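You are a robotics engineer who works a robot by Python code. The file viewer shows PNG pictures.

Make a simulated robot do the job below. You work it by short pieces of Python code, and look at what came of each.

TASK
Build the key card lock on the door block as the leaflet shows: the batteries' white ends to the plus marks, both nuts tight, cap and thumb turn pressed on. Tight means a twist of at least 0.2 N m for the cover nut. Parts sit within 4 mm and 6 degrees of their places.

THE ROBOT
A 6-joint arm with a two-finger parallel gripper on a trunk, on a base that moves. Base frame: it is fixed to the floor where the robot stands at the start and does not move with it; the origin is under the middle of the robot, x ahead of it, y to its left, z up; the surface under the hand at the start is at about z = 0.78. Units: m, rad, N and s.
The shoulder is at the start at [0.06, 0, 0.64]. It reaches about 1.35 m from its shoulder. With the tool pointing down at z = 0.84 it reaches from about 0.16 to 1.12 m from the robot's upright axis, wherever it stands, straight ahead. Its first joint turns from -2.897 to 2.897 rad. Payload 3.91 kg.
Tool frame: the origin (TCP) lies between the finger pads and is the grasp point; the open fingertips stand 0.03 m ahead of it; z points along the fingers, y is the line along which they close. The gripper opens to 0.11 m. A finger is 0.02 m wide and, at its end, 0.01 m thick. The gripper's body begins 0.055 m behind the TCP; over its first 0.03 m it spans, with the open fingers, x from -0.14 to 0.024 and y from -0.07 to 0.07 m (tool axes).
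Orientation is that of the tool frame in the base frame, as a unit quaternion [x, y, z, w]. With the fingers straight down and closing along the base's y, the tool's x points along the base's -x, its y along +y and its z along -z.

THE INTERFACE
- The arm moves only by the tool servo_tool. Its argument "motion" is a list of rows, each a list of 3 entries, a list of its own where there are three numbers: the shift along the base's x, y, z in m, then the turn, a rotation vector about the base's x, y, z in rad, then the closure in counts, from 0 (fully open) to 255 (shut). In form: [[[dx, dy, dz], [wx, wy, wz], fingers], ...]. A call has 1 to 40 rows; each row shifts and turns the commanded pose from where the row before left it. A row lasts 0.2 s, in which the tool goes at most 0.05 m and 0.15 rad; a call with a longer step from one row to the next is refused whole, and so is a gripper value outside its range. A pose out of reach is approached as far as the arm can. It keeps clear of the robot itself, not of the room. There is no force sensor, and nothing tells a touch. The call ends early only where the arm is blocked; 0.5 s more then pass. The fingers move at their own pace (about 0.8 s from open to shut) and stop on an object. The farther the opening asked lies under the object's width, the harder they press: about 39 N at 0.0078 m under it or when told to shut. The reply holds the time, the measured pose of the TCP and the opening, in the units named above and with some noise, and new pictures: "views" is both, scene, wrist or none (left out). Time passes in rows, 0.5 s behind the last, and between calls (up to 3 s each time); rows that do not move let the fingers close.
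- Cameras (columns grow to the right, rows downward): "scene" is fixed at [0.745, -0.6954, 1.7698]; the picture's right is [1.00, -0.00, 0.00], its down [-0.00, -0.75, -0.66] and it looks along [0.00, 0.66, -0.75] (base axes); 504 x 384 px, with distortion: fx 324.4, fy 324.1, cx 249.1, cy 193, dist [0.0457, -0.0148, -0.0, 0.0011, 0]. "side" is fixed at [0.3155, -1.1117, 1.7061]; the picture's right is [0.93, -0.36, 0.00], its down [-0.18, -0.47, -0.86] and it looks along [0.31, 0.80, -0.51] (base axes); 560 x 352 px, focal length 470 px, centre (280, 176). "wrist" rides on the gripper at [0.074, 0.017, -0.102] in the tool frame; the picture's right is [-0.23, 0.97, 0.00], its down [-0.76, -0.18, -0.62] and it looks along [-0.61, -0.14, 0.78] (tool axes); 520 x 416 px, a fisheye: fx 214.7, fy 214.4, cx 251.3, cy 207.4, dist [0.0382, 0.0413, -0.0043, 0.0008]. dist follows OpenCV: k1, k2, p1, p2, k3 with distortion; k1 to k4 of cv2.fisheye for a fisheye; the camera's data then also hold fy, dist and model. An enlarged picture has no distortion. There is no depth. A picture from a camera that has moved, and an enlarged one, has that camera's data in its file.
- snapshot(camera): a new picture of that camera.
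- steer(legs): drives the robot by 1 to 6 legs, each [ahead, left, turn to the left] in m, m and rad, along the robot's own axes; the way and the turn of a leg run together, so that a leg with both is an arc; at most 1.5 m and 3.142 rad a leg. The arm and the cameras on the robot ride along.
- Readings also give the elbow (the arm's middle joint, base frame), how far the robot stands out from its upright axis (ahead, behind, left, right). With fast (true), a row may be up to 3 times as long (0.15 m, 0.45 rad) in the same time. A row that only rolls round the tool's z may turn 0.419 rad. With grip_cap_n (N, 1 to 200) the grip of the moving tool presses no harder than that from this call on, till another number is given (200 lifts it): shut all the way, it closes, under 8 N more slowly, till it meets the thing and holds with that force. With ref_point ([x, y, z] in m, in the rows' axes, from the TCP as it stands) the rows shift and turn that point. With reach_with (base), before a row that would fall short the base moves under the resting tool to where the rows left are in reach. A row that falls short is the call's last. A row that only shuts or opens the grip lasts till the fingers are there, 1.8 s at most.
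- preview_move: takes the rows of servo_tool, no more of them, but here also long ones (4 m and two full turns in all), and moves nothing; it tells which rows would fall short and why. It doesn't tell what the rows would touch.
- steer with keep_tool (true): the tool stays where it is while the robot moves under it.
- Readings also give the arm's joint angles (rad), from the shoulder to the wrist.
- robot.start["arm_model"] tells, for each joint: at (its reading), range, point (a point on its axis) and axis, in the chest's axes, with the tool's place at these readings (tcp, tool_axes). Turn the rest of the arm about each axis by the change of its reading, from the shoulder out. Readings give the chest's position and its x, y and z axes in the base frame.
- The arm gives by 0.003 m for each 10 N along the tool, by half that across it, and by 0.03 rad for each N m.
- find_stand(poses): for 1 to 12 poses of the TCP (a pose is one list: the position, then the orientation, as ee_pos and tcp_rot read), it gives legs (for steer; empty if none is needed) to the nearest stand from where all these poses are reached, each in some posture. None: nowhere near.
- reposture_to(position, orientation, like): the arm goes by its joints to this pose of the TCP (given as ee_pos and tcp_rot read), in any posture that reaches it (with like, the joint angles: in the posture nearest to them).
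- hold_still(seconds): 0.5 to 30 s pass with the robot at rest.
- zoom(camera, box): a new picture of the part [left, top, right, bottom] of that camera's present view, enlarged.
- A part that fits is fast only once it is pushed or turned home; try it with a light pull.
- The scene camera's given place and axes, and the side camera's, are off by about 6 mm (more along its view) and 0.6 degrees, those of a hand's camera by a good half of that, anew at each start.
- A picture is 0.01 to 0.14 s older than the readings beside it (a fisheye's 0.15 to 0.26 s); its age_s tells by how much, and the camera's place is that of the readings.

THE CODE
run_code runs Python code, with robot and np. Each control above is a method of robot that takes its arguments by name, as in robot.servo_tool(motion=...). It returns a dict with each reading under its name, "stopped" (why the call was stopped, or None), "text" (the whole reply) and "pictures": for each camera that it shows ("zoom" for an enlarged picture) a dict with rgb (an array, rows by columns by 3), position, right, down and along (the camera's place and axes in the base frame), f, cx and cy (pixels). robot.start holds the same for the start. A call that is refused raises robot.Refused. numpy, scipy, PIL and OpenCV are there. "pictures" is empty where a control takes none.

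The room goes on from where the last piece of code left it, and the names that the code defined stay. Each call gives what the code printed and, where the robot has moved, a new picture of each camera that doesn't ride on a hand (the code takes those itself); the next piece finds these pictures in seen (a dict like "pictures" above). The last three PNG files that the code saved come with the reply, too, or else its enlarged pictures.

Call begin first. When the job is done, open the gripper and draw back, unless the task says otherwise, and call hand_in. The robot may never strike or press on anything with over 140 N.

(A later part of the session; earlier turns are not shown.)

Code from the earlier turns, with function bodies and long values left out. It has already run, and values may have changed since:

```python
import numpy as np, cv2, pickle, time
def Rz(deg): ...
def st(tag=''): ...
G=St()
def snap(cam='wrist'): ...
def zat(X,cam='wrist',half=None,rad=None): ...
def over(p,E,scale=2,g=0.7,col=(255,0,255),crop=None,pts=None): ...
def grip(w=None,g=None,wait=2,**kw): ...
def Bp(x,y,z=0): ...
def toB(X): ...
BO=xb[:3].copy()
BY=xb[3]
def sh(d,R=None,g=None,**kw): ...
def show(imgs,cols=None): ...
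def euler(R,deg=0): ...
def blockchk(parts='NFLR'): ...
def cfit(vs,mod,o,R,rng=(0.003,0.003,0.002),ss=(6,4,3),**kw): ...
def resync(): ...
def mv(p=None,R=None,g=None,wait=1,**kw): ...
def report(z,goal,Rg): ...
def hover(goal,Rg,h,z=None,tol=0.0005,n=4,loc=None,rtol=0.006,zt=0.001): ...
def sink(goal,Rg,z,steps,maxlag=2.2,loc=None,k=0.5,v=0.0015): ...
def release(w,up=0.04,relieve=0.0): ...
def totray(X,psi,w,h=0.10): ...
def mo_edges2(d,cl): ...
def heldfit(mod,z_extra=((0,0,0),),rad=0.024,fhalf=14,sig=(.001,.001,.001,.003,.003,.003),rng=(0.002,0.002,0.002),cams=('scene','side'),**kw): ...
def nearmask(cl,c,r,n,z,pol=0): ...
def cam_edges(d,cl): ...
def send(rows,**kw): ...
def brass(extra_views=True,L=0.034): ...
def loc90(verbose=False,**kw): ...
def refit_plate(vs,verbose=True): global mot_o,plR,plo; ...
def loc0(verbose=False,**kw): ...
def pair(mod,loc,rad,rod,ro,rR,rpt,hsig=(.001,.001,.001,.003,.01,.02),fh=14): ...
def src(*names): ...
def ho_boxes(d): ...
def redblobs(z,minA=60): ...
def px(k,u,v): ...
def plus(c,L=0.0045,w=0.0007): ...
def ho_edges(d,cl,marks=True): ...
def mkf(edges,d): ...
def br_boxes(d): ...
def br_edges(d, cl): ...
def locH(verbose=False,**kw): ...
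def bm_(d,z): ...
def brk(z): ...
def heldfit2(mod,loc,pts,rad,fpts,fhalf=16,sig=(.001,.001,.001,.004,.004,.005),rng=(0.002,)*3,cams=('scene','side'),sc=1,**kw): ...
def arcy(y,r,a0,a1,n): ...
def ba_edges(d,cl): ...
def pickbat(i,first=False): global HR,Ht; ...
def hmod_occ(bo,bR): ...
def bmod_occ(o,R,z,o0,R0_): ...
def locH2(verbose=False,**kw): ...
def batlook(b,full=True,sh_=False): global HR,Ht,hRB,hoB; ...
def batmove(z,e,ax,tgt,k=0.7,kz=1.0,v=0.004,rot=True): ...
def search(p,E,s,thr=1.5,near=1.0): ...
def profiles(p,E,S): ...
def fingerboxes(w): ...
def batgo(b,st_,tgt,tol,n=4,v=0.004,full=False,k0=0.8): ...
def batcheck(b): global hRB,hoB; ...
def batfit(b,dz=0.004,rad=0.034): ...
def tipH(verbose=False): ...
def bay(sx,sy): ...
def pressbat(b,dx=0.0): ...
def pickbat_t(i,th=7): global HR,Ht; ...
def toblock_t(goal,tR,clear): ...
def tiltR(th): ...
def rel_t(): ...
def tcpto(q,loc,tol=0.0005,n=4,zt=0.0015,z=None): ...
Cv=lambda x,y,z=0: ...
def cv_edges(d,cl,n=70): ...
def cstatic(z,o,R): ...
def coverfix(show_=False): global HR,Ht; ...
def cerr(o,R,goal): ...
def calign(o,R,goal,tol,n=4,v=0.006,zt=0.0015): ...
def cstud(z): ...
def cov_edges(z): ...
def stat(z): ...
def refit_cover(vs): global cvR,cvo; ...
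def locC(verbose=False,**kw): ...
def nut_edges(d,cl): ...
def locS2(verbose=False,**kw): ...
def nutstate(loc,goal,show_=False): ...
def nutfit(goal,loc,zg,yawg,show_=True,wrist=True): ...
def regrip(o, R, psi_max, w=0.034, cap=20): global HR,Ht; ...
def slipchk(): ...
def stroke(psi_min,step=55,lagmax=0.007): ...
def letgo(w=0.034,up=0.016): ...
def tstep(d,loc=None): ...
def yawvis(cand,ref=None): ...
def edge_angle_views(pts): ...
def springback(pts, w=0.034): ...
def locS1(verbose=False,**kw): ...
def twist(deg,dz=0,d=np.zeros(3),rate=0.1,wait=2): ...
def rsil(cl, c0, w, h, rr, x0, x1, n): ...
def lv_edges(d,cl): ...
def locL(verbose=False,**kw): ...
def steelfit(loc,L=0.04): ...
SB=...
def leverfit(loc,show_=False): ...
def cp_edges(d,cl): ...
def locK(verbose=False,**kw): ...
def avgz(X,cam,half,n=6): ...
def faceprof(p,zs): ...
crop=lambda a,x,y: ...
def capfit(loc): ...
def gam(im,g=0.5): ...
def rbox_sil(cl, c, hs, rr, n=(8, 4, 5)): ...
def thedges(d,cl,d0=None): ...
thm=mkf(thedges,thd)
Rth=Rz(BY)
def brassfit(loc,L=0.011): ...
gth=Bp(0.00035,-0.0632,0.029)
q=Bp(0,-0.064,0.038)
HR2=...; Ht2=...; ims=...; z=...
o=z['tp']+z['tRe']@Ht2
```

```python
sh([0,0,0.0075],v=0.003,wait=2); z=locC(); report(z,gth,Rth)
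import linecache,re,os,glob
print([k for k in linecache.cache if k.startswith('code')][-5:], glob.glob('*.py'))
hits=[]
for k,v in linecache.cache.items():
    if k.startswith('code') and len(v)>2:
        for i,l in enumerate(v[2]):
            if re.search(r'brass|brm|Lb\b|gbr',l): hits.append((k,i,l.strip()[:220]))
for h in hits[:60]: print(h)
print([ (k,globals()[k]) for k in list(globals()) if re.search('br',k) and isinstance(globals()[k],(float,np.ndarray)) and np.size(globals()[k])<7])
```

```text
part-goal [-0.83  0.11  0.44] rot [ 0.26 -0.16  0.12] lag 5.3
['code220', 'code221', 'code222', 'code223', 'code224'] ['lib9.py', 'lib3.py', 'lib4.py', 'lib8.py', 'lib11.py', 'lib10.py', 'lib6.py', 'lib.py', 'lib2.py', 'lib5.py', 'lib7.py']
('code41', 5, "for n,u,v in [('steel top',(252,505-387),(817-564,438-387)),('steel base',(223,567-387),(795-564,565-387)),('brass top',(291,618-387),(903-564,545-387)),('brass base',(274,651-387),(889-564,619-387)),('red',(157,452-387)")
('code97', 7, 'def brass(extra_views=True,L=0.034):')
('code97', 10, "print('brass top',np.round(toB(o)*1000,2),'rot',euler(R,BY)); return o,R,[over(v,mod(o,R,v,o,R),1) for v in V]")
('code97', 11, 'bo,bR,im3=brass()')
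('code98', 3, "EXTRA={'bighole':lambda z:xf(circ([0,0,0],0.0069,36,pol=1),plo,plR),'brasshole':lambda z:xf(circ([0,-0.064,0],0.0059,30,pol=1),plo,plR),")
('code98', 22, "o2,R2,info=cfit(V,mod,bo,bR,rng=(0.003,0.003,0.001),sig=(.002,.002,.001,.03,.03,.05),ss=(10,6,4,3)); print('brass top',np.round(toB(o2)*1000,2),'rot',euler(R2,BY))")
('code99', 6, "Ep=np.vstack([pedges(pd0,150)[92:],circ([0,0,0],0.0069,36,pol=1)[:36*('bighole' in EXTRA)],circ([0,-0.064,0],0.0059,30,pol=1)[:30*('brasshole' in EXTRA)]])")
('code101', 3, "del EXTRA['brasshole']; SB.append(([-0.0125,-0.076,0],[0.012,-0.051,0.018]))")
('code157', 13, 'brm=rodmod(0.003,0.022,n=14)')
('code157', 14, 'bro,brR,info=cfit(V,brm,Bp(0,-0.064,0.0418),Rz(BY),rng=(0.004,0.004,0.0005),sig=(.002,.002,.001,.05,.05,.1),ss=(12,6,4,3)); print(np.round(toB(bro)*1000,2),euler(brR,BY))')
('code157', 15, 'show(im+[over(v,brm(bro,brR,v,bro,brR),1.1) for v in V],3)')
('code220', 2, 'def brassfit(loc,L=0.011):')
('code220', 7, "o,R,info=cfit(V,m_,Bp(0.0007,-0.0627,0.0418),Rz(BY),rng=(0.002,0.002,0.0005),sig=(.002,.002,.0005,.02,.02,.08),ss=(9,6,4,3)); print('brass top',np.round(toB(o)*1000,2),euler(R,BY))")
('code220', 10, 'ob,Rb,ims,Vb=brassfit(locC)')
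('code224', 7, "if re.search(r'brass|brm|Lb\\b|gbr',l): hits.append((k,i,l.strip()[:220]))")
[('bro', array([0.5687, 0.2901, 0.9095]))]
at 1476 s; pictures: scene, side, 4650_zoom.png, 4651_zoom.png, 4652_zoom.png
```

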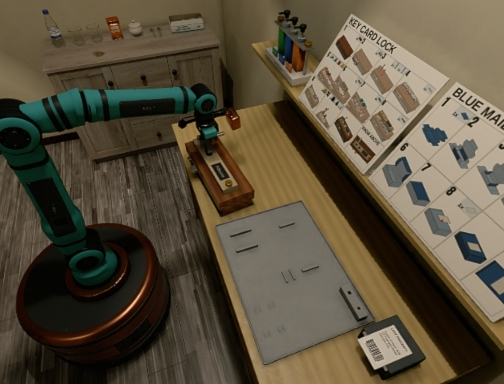

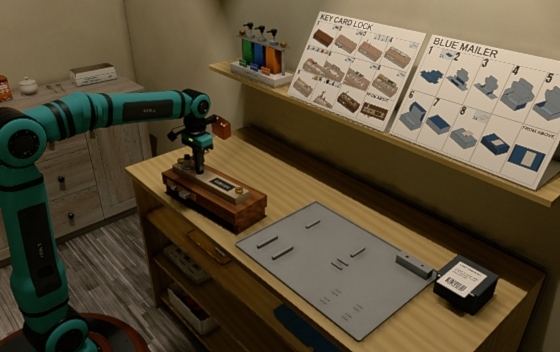

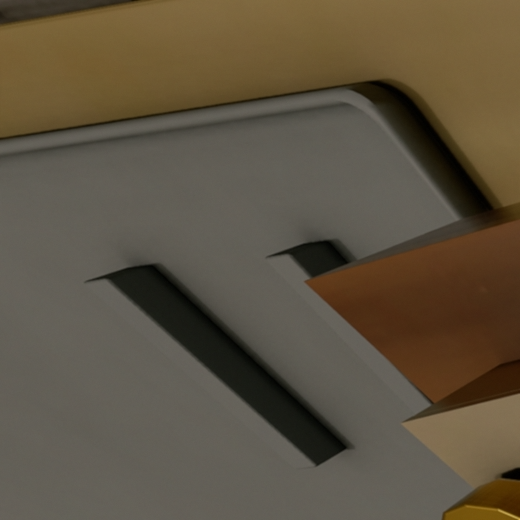

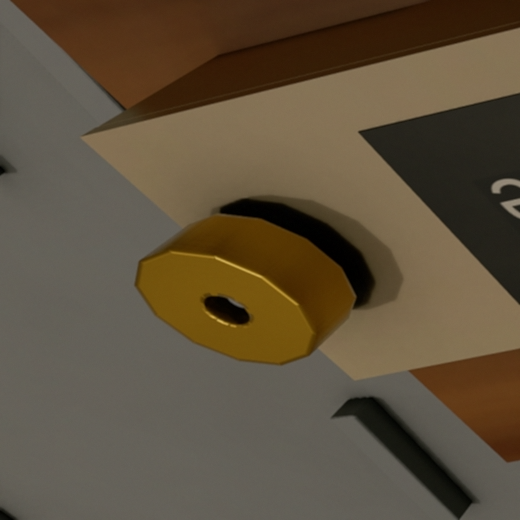

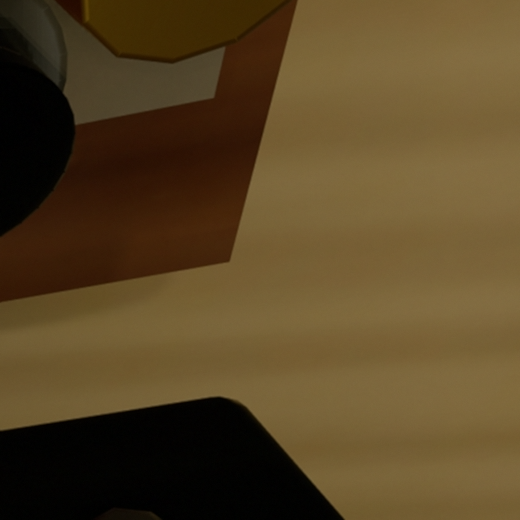

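```python
G.maxlag=0.019
z=locC(); report(z,gth,Rth)
z=sink(gth,Rth,z,[0.003,0.003,0.003,0.002,0.0015],loc=locC,maxlag=10.5,k=0.0)
z,Ht2,HR2,ims=heldfit2(thm,locC,[(0,0,0.01)],0.024,[(0,0,0.002)],fhalf=10,sig=(.0007,.0007,.001,.004,.006,.004),rng=(0.001,0.001,0.002))
o=z['tp']+z['tRe']@Ht2; print('thumb',np.round(toB(o)*1000,2),euler(z['tRe']@HR2,BY))
lag=(z['tp']-G.cp)[2]
sh([0,0,lag-0.0048],v=0.003,wait=2); G.maxlag=0.0075
z=locC(); report(z,gth,Rth)
show([gam(i,0.7) for i in ims],3)
```

```text
part-goal [-0.83  0.11  0.44] rot [ 0.26 -0.16  0.12] lag 5.3
   part-goal [-0.65  0.14  0.3 ] rot [0.44 0.06 0.12] lag 8.1
   part-goal [-0.9  -0.21  0.27] rot [ 0.48 -0.08  0.13] lag 11.1
   part-goal [-0.81 -0.66  0.2 ] rot [ 0.5  -0.13  0.15] lag 14.0
   part-goal [-0.78 -0.81  0.16] rot [ 0.6  -0.09  0.15] lag 16.0
   stopped: lag
  loc 548/586 med 0.23 corr [ 0.24  0.93  0.92 -0.27 -0.21 -0.27] tool in B [  0.05 -64.17  74.63] [ 0.26  0.44 -0.24]
  fit 49/62/153 med 0.31  shift mm [ 0.08  0.04 -0.17] rot deg [ 0.14 -0.02  0.11] sd [0.07 0.05 0.08]
   in hand [ 0.04 -0.05 45.4 ] [-0.12 -0.09 -0.11]
thumb [ -0.34 -64.01  29.24] [ 0.71 -0.17  0.25]
   part-goal [ 0.07 -0.25  0.32] rot [0.51 0.16 0.15] lag 5.0
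at 1482 s; pictures: scene, side, p0183.png
```

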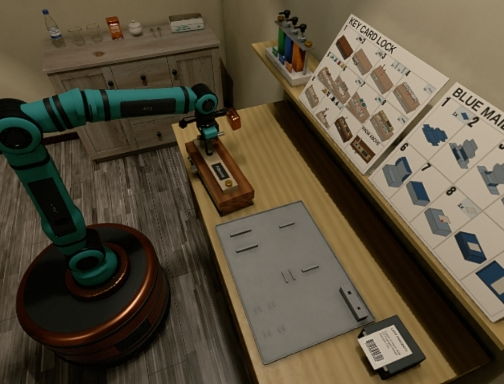

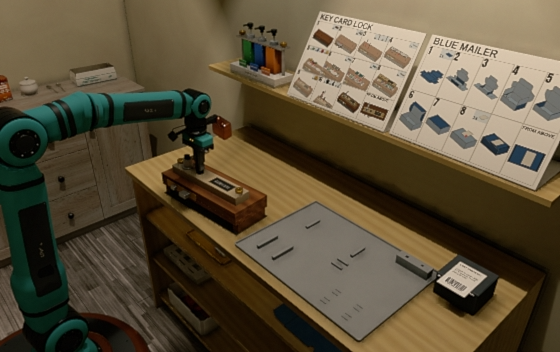

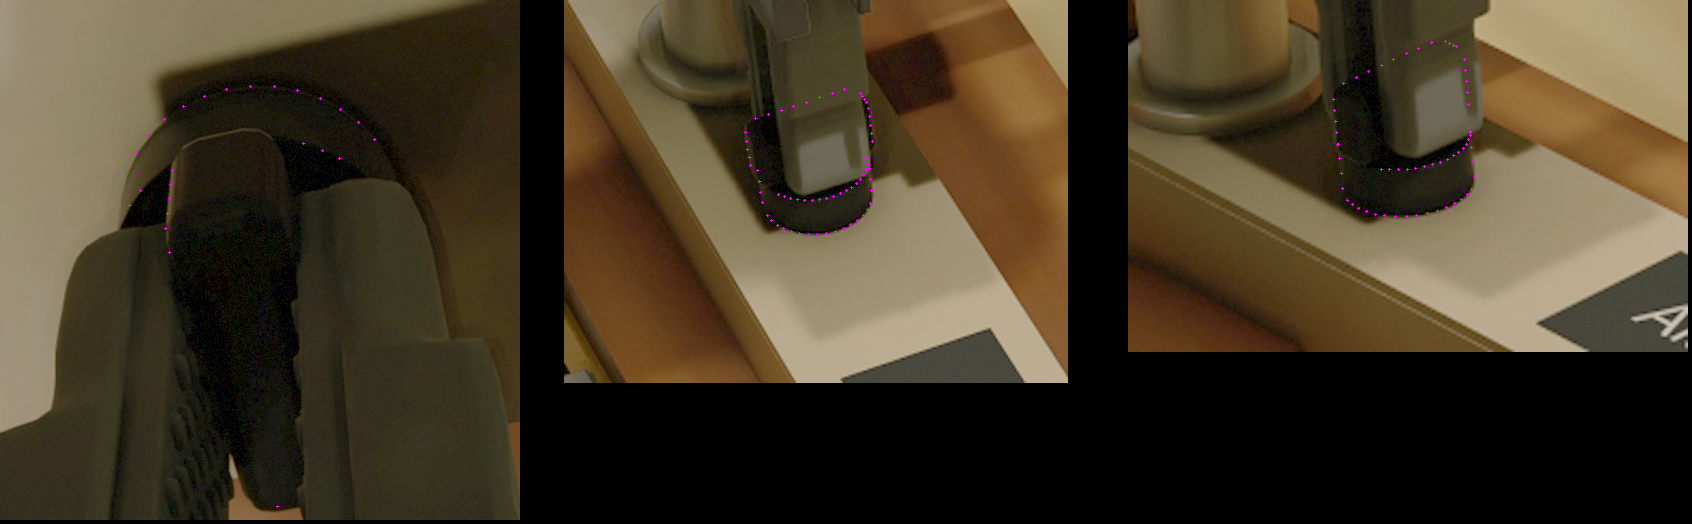

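```python
release(0.024,up=0.07); G.heldbox=None
SB.append(([-0.016,-0.079,0.028],[0.016,-0.049,0.058]))
def thumbfit(loc):
    o=Bp(0,-0.064,0.0293); vs,ex=loc(True,ret=True,extra=[zat(o+[0,0,0.012],rad=0.026)]); V=ex+[zat(o+[0,0,0.012],c,half=12) for c in('scene','side')]
    o,R,info=cfit(V,thm,o,Rz(BY),rng=(0.002,0.002,0.002),sig=(.001,.001,.001,.01,.01,.03),ss=(7,5,3)); print('thumb',np.round(toB(o)*1000,2),euler(R,BY))
    return o,R,[over(v,thm(o,R,v,o,R),1,0.55) for v in V]
o,R,im=thumbfit(locC)
lvo,lvR,im2=leverfit(locC); cpo,_,im3=capfit(locC)
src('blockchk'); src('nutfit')
show(im+im2[:3],3)
```

```text
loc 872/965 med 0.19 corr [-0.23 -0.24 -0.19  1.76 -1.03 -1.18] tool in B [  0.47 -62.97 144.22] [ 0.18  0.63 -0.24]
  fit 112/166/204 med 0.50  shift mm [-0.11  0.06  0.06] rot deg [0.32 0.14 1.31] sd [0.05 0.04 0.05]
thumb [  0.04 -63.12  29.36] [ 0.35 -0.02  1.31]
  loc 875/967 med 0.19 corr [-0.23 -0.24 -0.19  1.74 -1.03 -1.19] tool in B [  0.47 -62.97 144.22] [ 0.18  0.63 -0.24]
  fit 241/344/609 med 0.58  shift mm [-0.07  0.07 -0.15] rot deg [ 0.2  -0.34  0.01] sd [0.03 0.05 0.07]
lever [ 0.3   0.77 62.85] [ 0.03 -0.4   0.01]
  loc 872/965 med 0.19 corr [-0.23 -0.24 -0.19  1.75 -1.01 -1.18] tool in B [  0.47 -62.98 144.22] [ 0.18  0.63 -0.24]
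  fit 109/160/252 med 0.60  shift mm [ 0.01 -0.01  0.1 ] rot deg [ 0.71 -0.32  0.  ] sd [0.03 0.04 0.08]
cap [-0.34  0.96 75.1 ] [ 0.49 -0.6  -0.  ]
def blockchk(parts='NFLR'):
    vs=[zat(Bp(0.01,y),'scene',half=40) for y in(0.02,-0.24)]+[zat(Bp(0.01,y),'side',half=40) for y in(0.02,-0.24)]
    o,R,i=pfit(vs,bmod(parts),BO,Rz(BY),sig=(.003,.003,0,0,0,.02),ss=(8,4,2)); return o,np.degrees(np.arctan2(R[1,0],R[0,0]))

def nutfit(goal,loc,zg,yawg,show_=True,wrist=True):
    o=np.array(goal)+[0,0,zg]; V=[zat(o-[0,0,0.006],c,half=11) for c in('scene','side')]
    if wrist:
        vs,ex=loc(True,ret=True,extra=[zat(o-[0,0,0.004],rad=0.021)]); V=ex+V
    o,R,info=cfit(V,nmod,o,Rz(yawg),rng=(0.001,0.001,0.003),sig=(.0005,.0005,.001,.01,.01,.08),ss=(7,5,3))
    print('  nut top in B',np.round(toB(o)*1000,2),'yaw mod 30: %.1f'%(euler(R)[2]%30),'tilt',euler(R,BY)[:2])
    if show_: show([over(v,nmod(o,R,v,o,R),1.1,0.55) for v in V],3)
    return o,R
at 1486 s; pictures: scene, side, p0184.png
```

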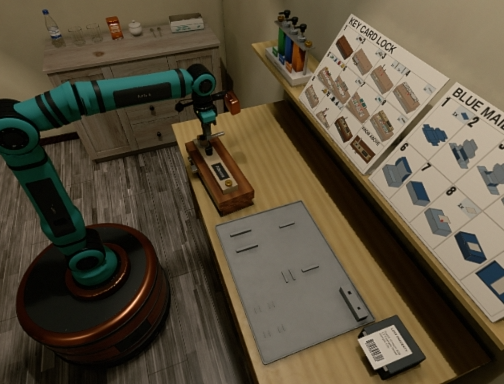

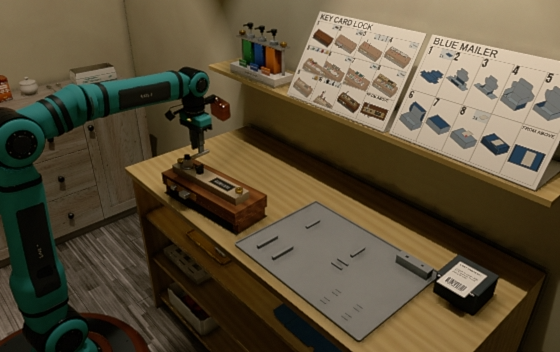

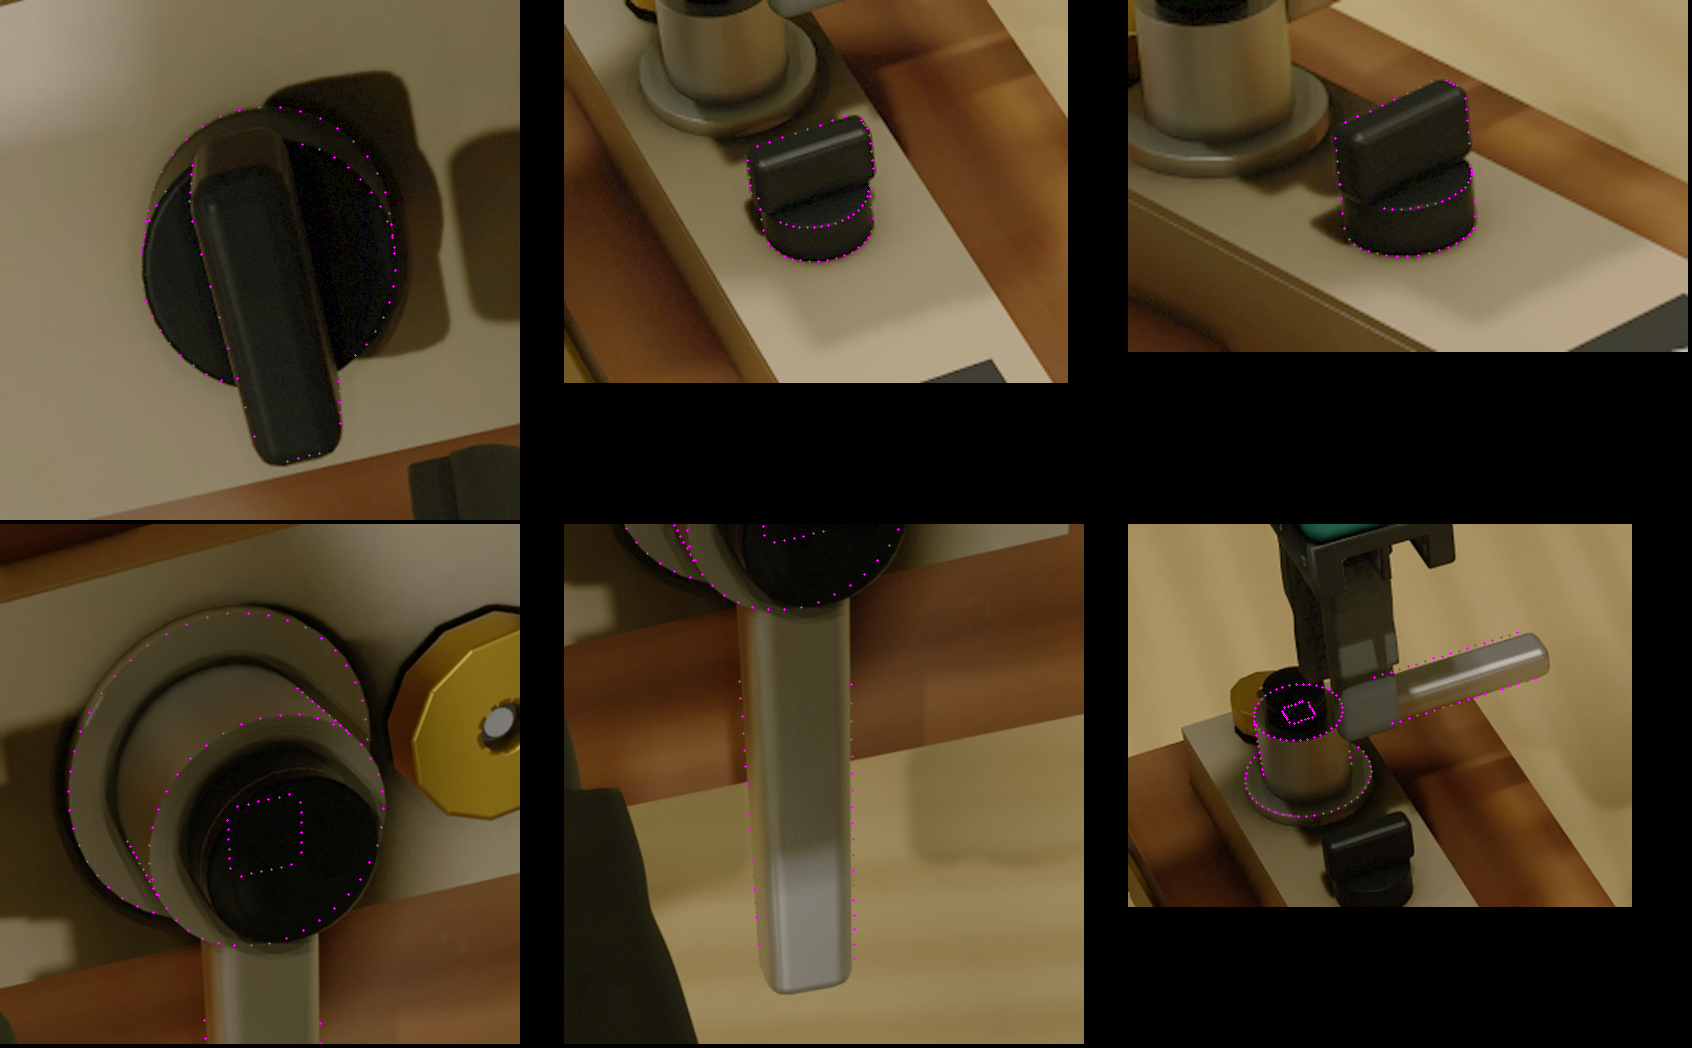

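```python
resync(); G.tR=G.cR.copy()
mv(Bp(-0.02,-0.09,0.24),BY,g=0,v=0.03,wait=3); st()
print(blockchk(), BO, BY)
w=snap('wrist')
a=robot.zoom(camera='scene',box=[170,115,285,225])['pictures']['zoom']['rgb']
b=robot.zoom(camera='side',box=[150,135,285,240])['pictures']['zoom']['rgb']
c=robot.zoom(camera='scene',box=[205,190,420,375])['pictures']['zoom']['rgb']
l1=robot.zoom(camera='side',box=[340,62,410,122])['pictures']['zoom']['rgb']
l2=robot.zoom(camera='side',box=[283,8,428,125])['pictures']['zoom']['rgb']
show([gam(x,0.75) for x in (w['rgb'],a,b,c,l1,l2)],3)
```

```text
pos [0.5609 0.2552 1.1086] err mm [-1.5 -1.2  2.7] yaw 27.07 roterr mrad [-3.  5.  7.] w 0.1101 q7 0.00
  fit 617/642/1200 med 0.09  shift mm [-0.07 -0.07  0.  ] rot deg [0.   0.   0.02] sd [0.06 0.07 0.  ]
(array([0.5398, 0.3458, 0.8679]), np.float64(26.721669774167523)) [0.5398 0.3458 0.8679] 26.69749035934121
at 1488 s; pictures: scene, side, p0185.png
```

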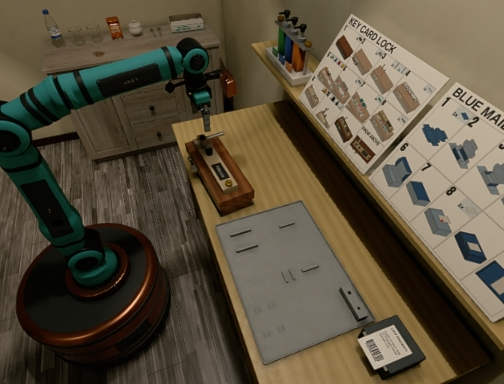

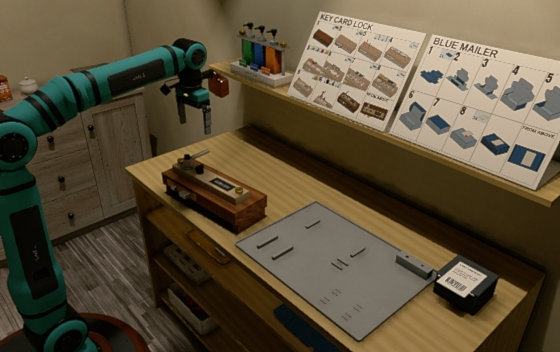

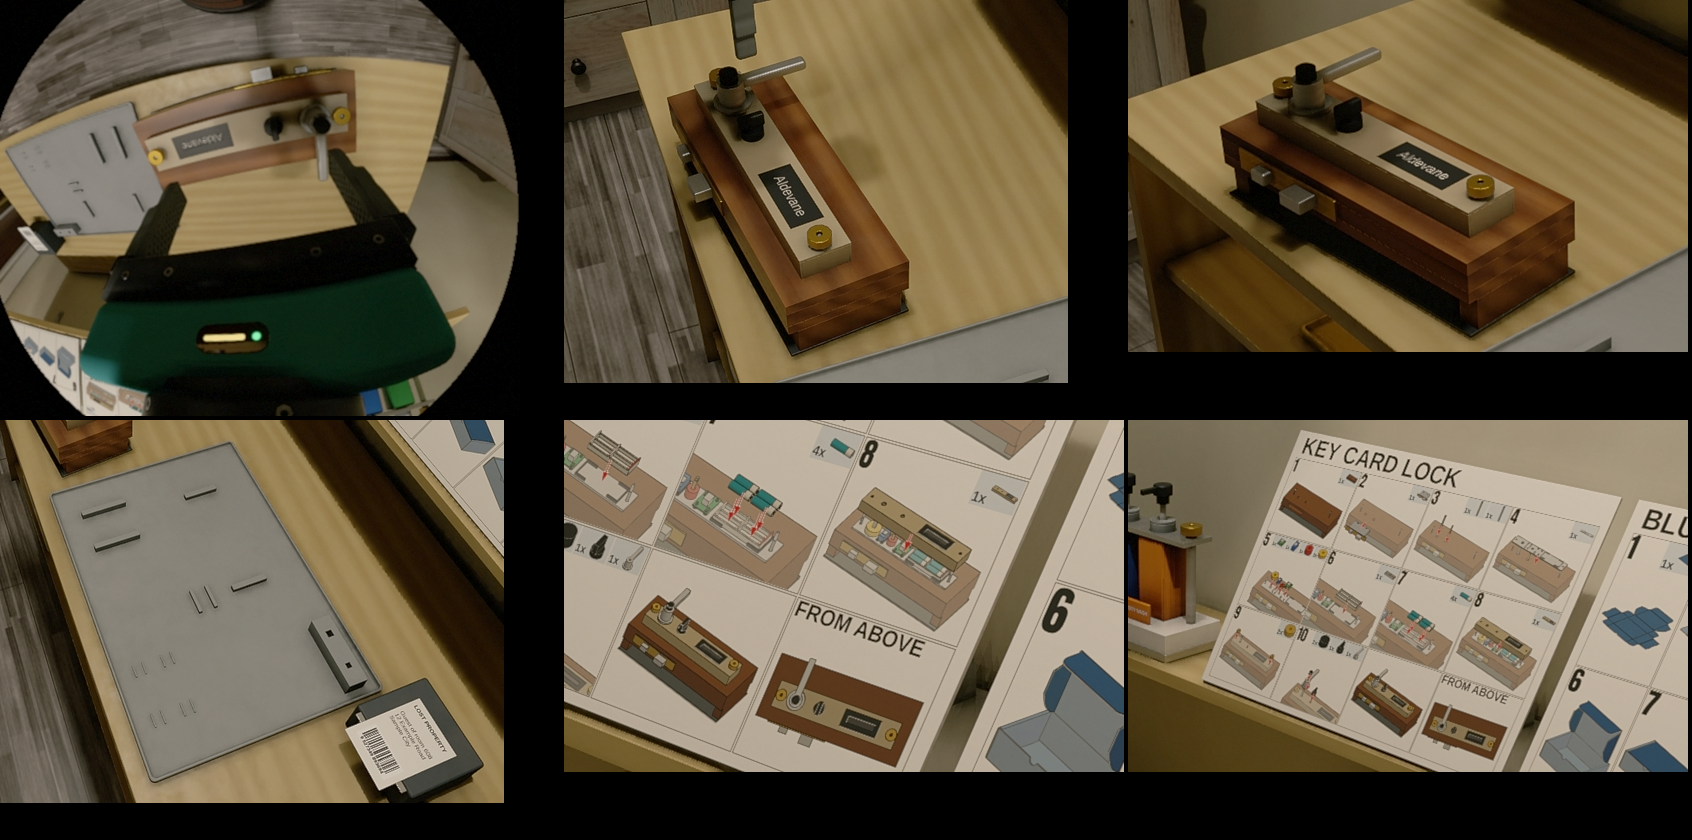

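```python
ims=[]
for c in('scene','side'):
    s=robot.start['pictures'].get(c)
    if s is not None: ims+= [s['rgb'],snap(c)['rgb']]
for y in(0.04,-0.256):
    try: nutfit(Bp(0,y,0),None,0.0442,0,show_=False,wrist=False)
    except Exception as e: print(e)
show(ims,2)
```

```text
fit 83/99/152 med 0.28  shift mm [ 0.08 -0.42  0.25] rot deg [-0.47  0.13  4.75] sd [0.06 0.21 0.13]
  nut top in B [ 0.33 40.48 43.7 ] yaw mod 30: 4.8 tilt [-0.43  0.24]
  fit 134/152/152 med 0.29  shift mm [ 0.07  0.24 -0.18] rot deg [-0.42  0.23  3.93] sd [0.04 0.12 0.1 ]
  nut top in B [  -0.06 -256.26   44.27] yaw mod 30: 3.9 tilt [-0.36  0.33]
at 1488 s; pictures: p0186.png
```

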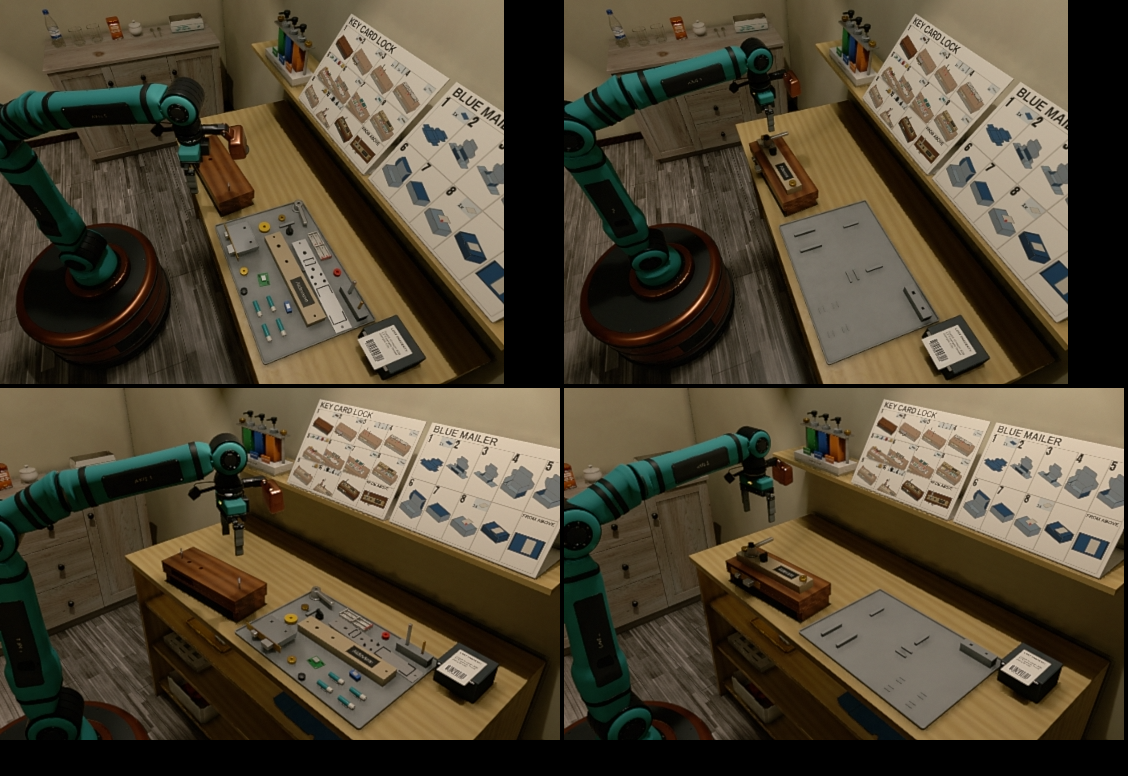

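Request:
hand_in()

```text
Handed in.
```

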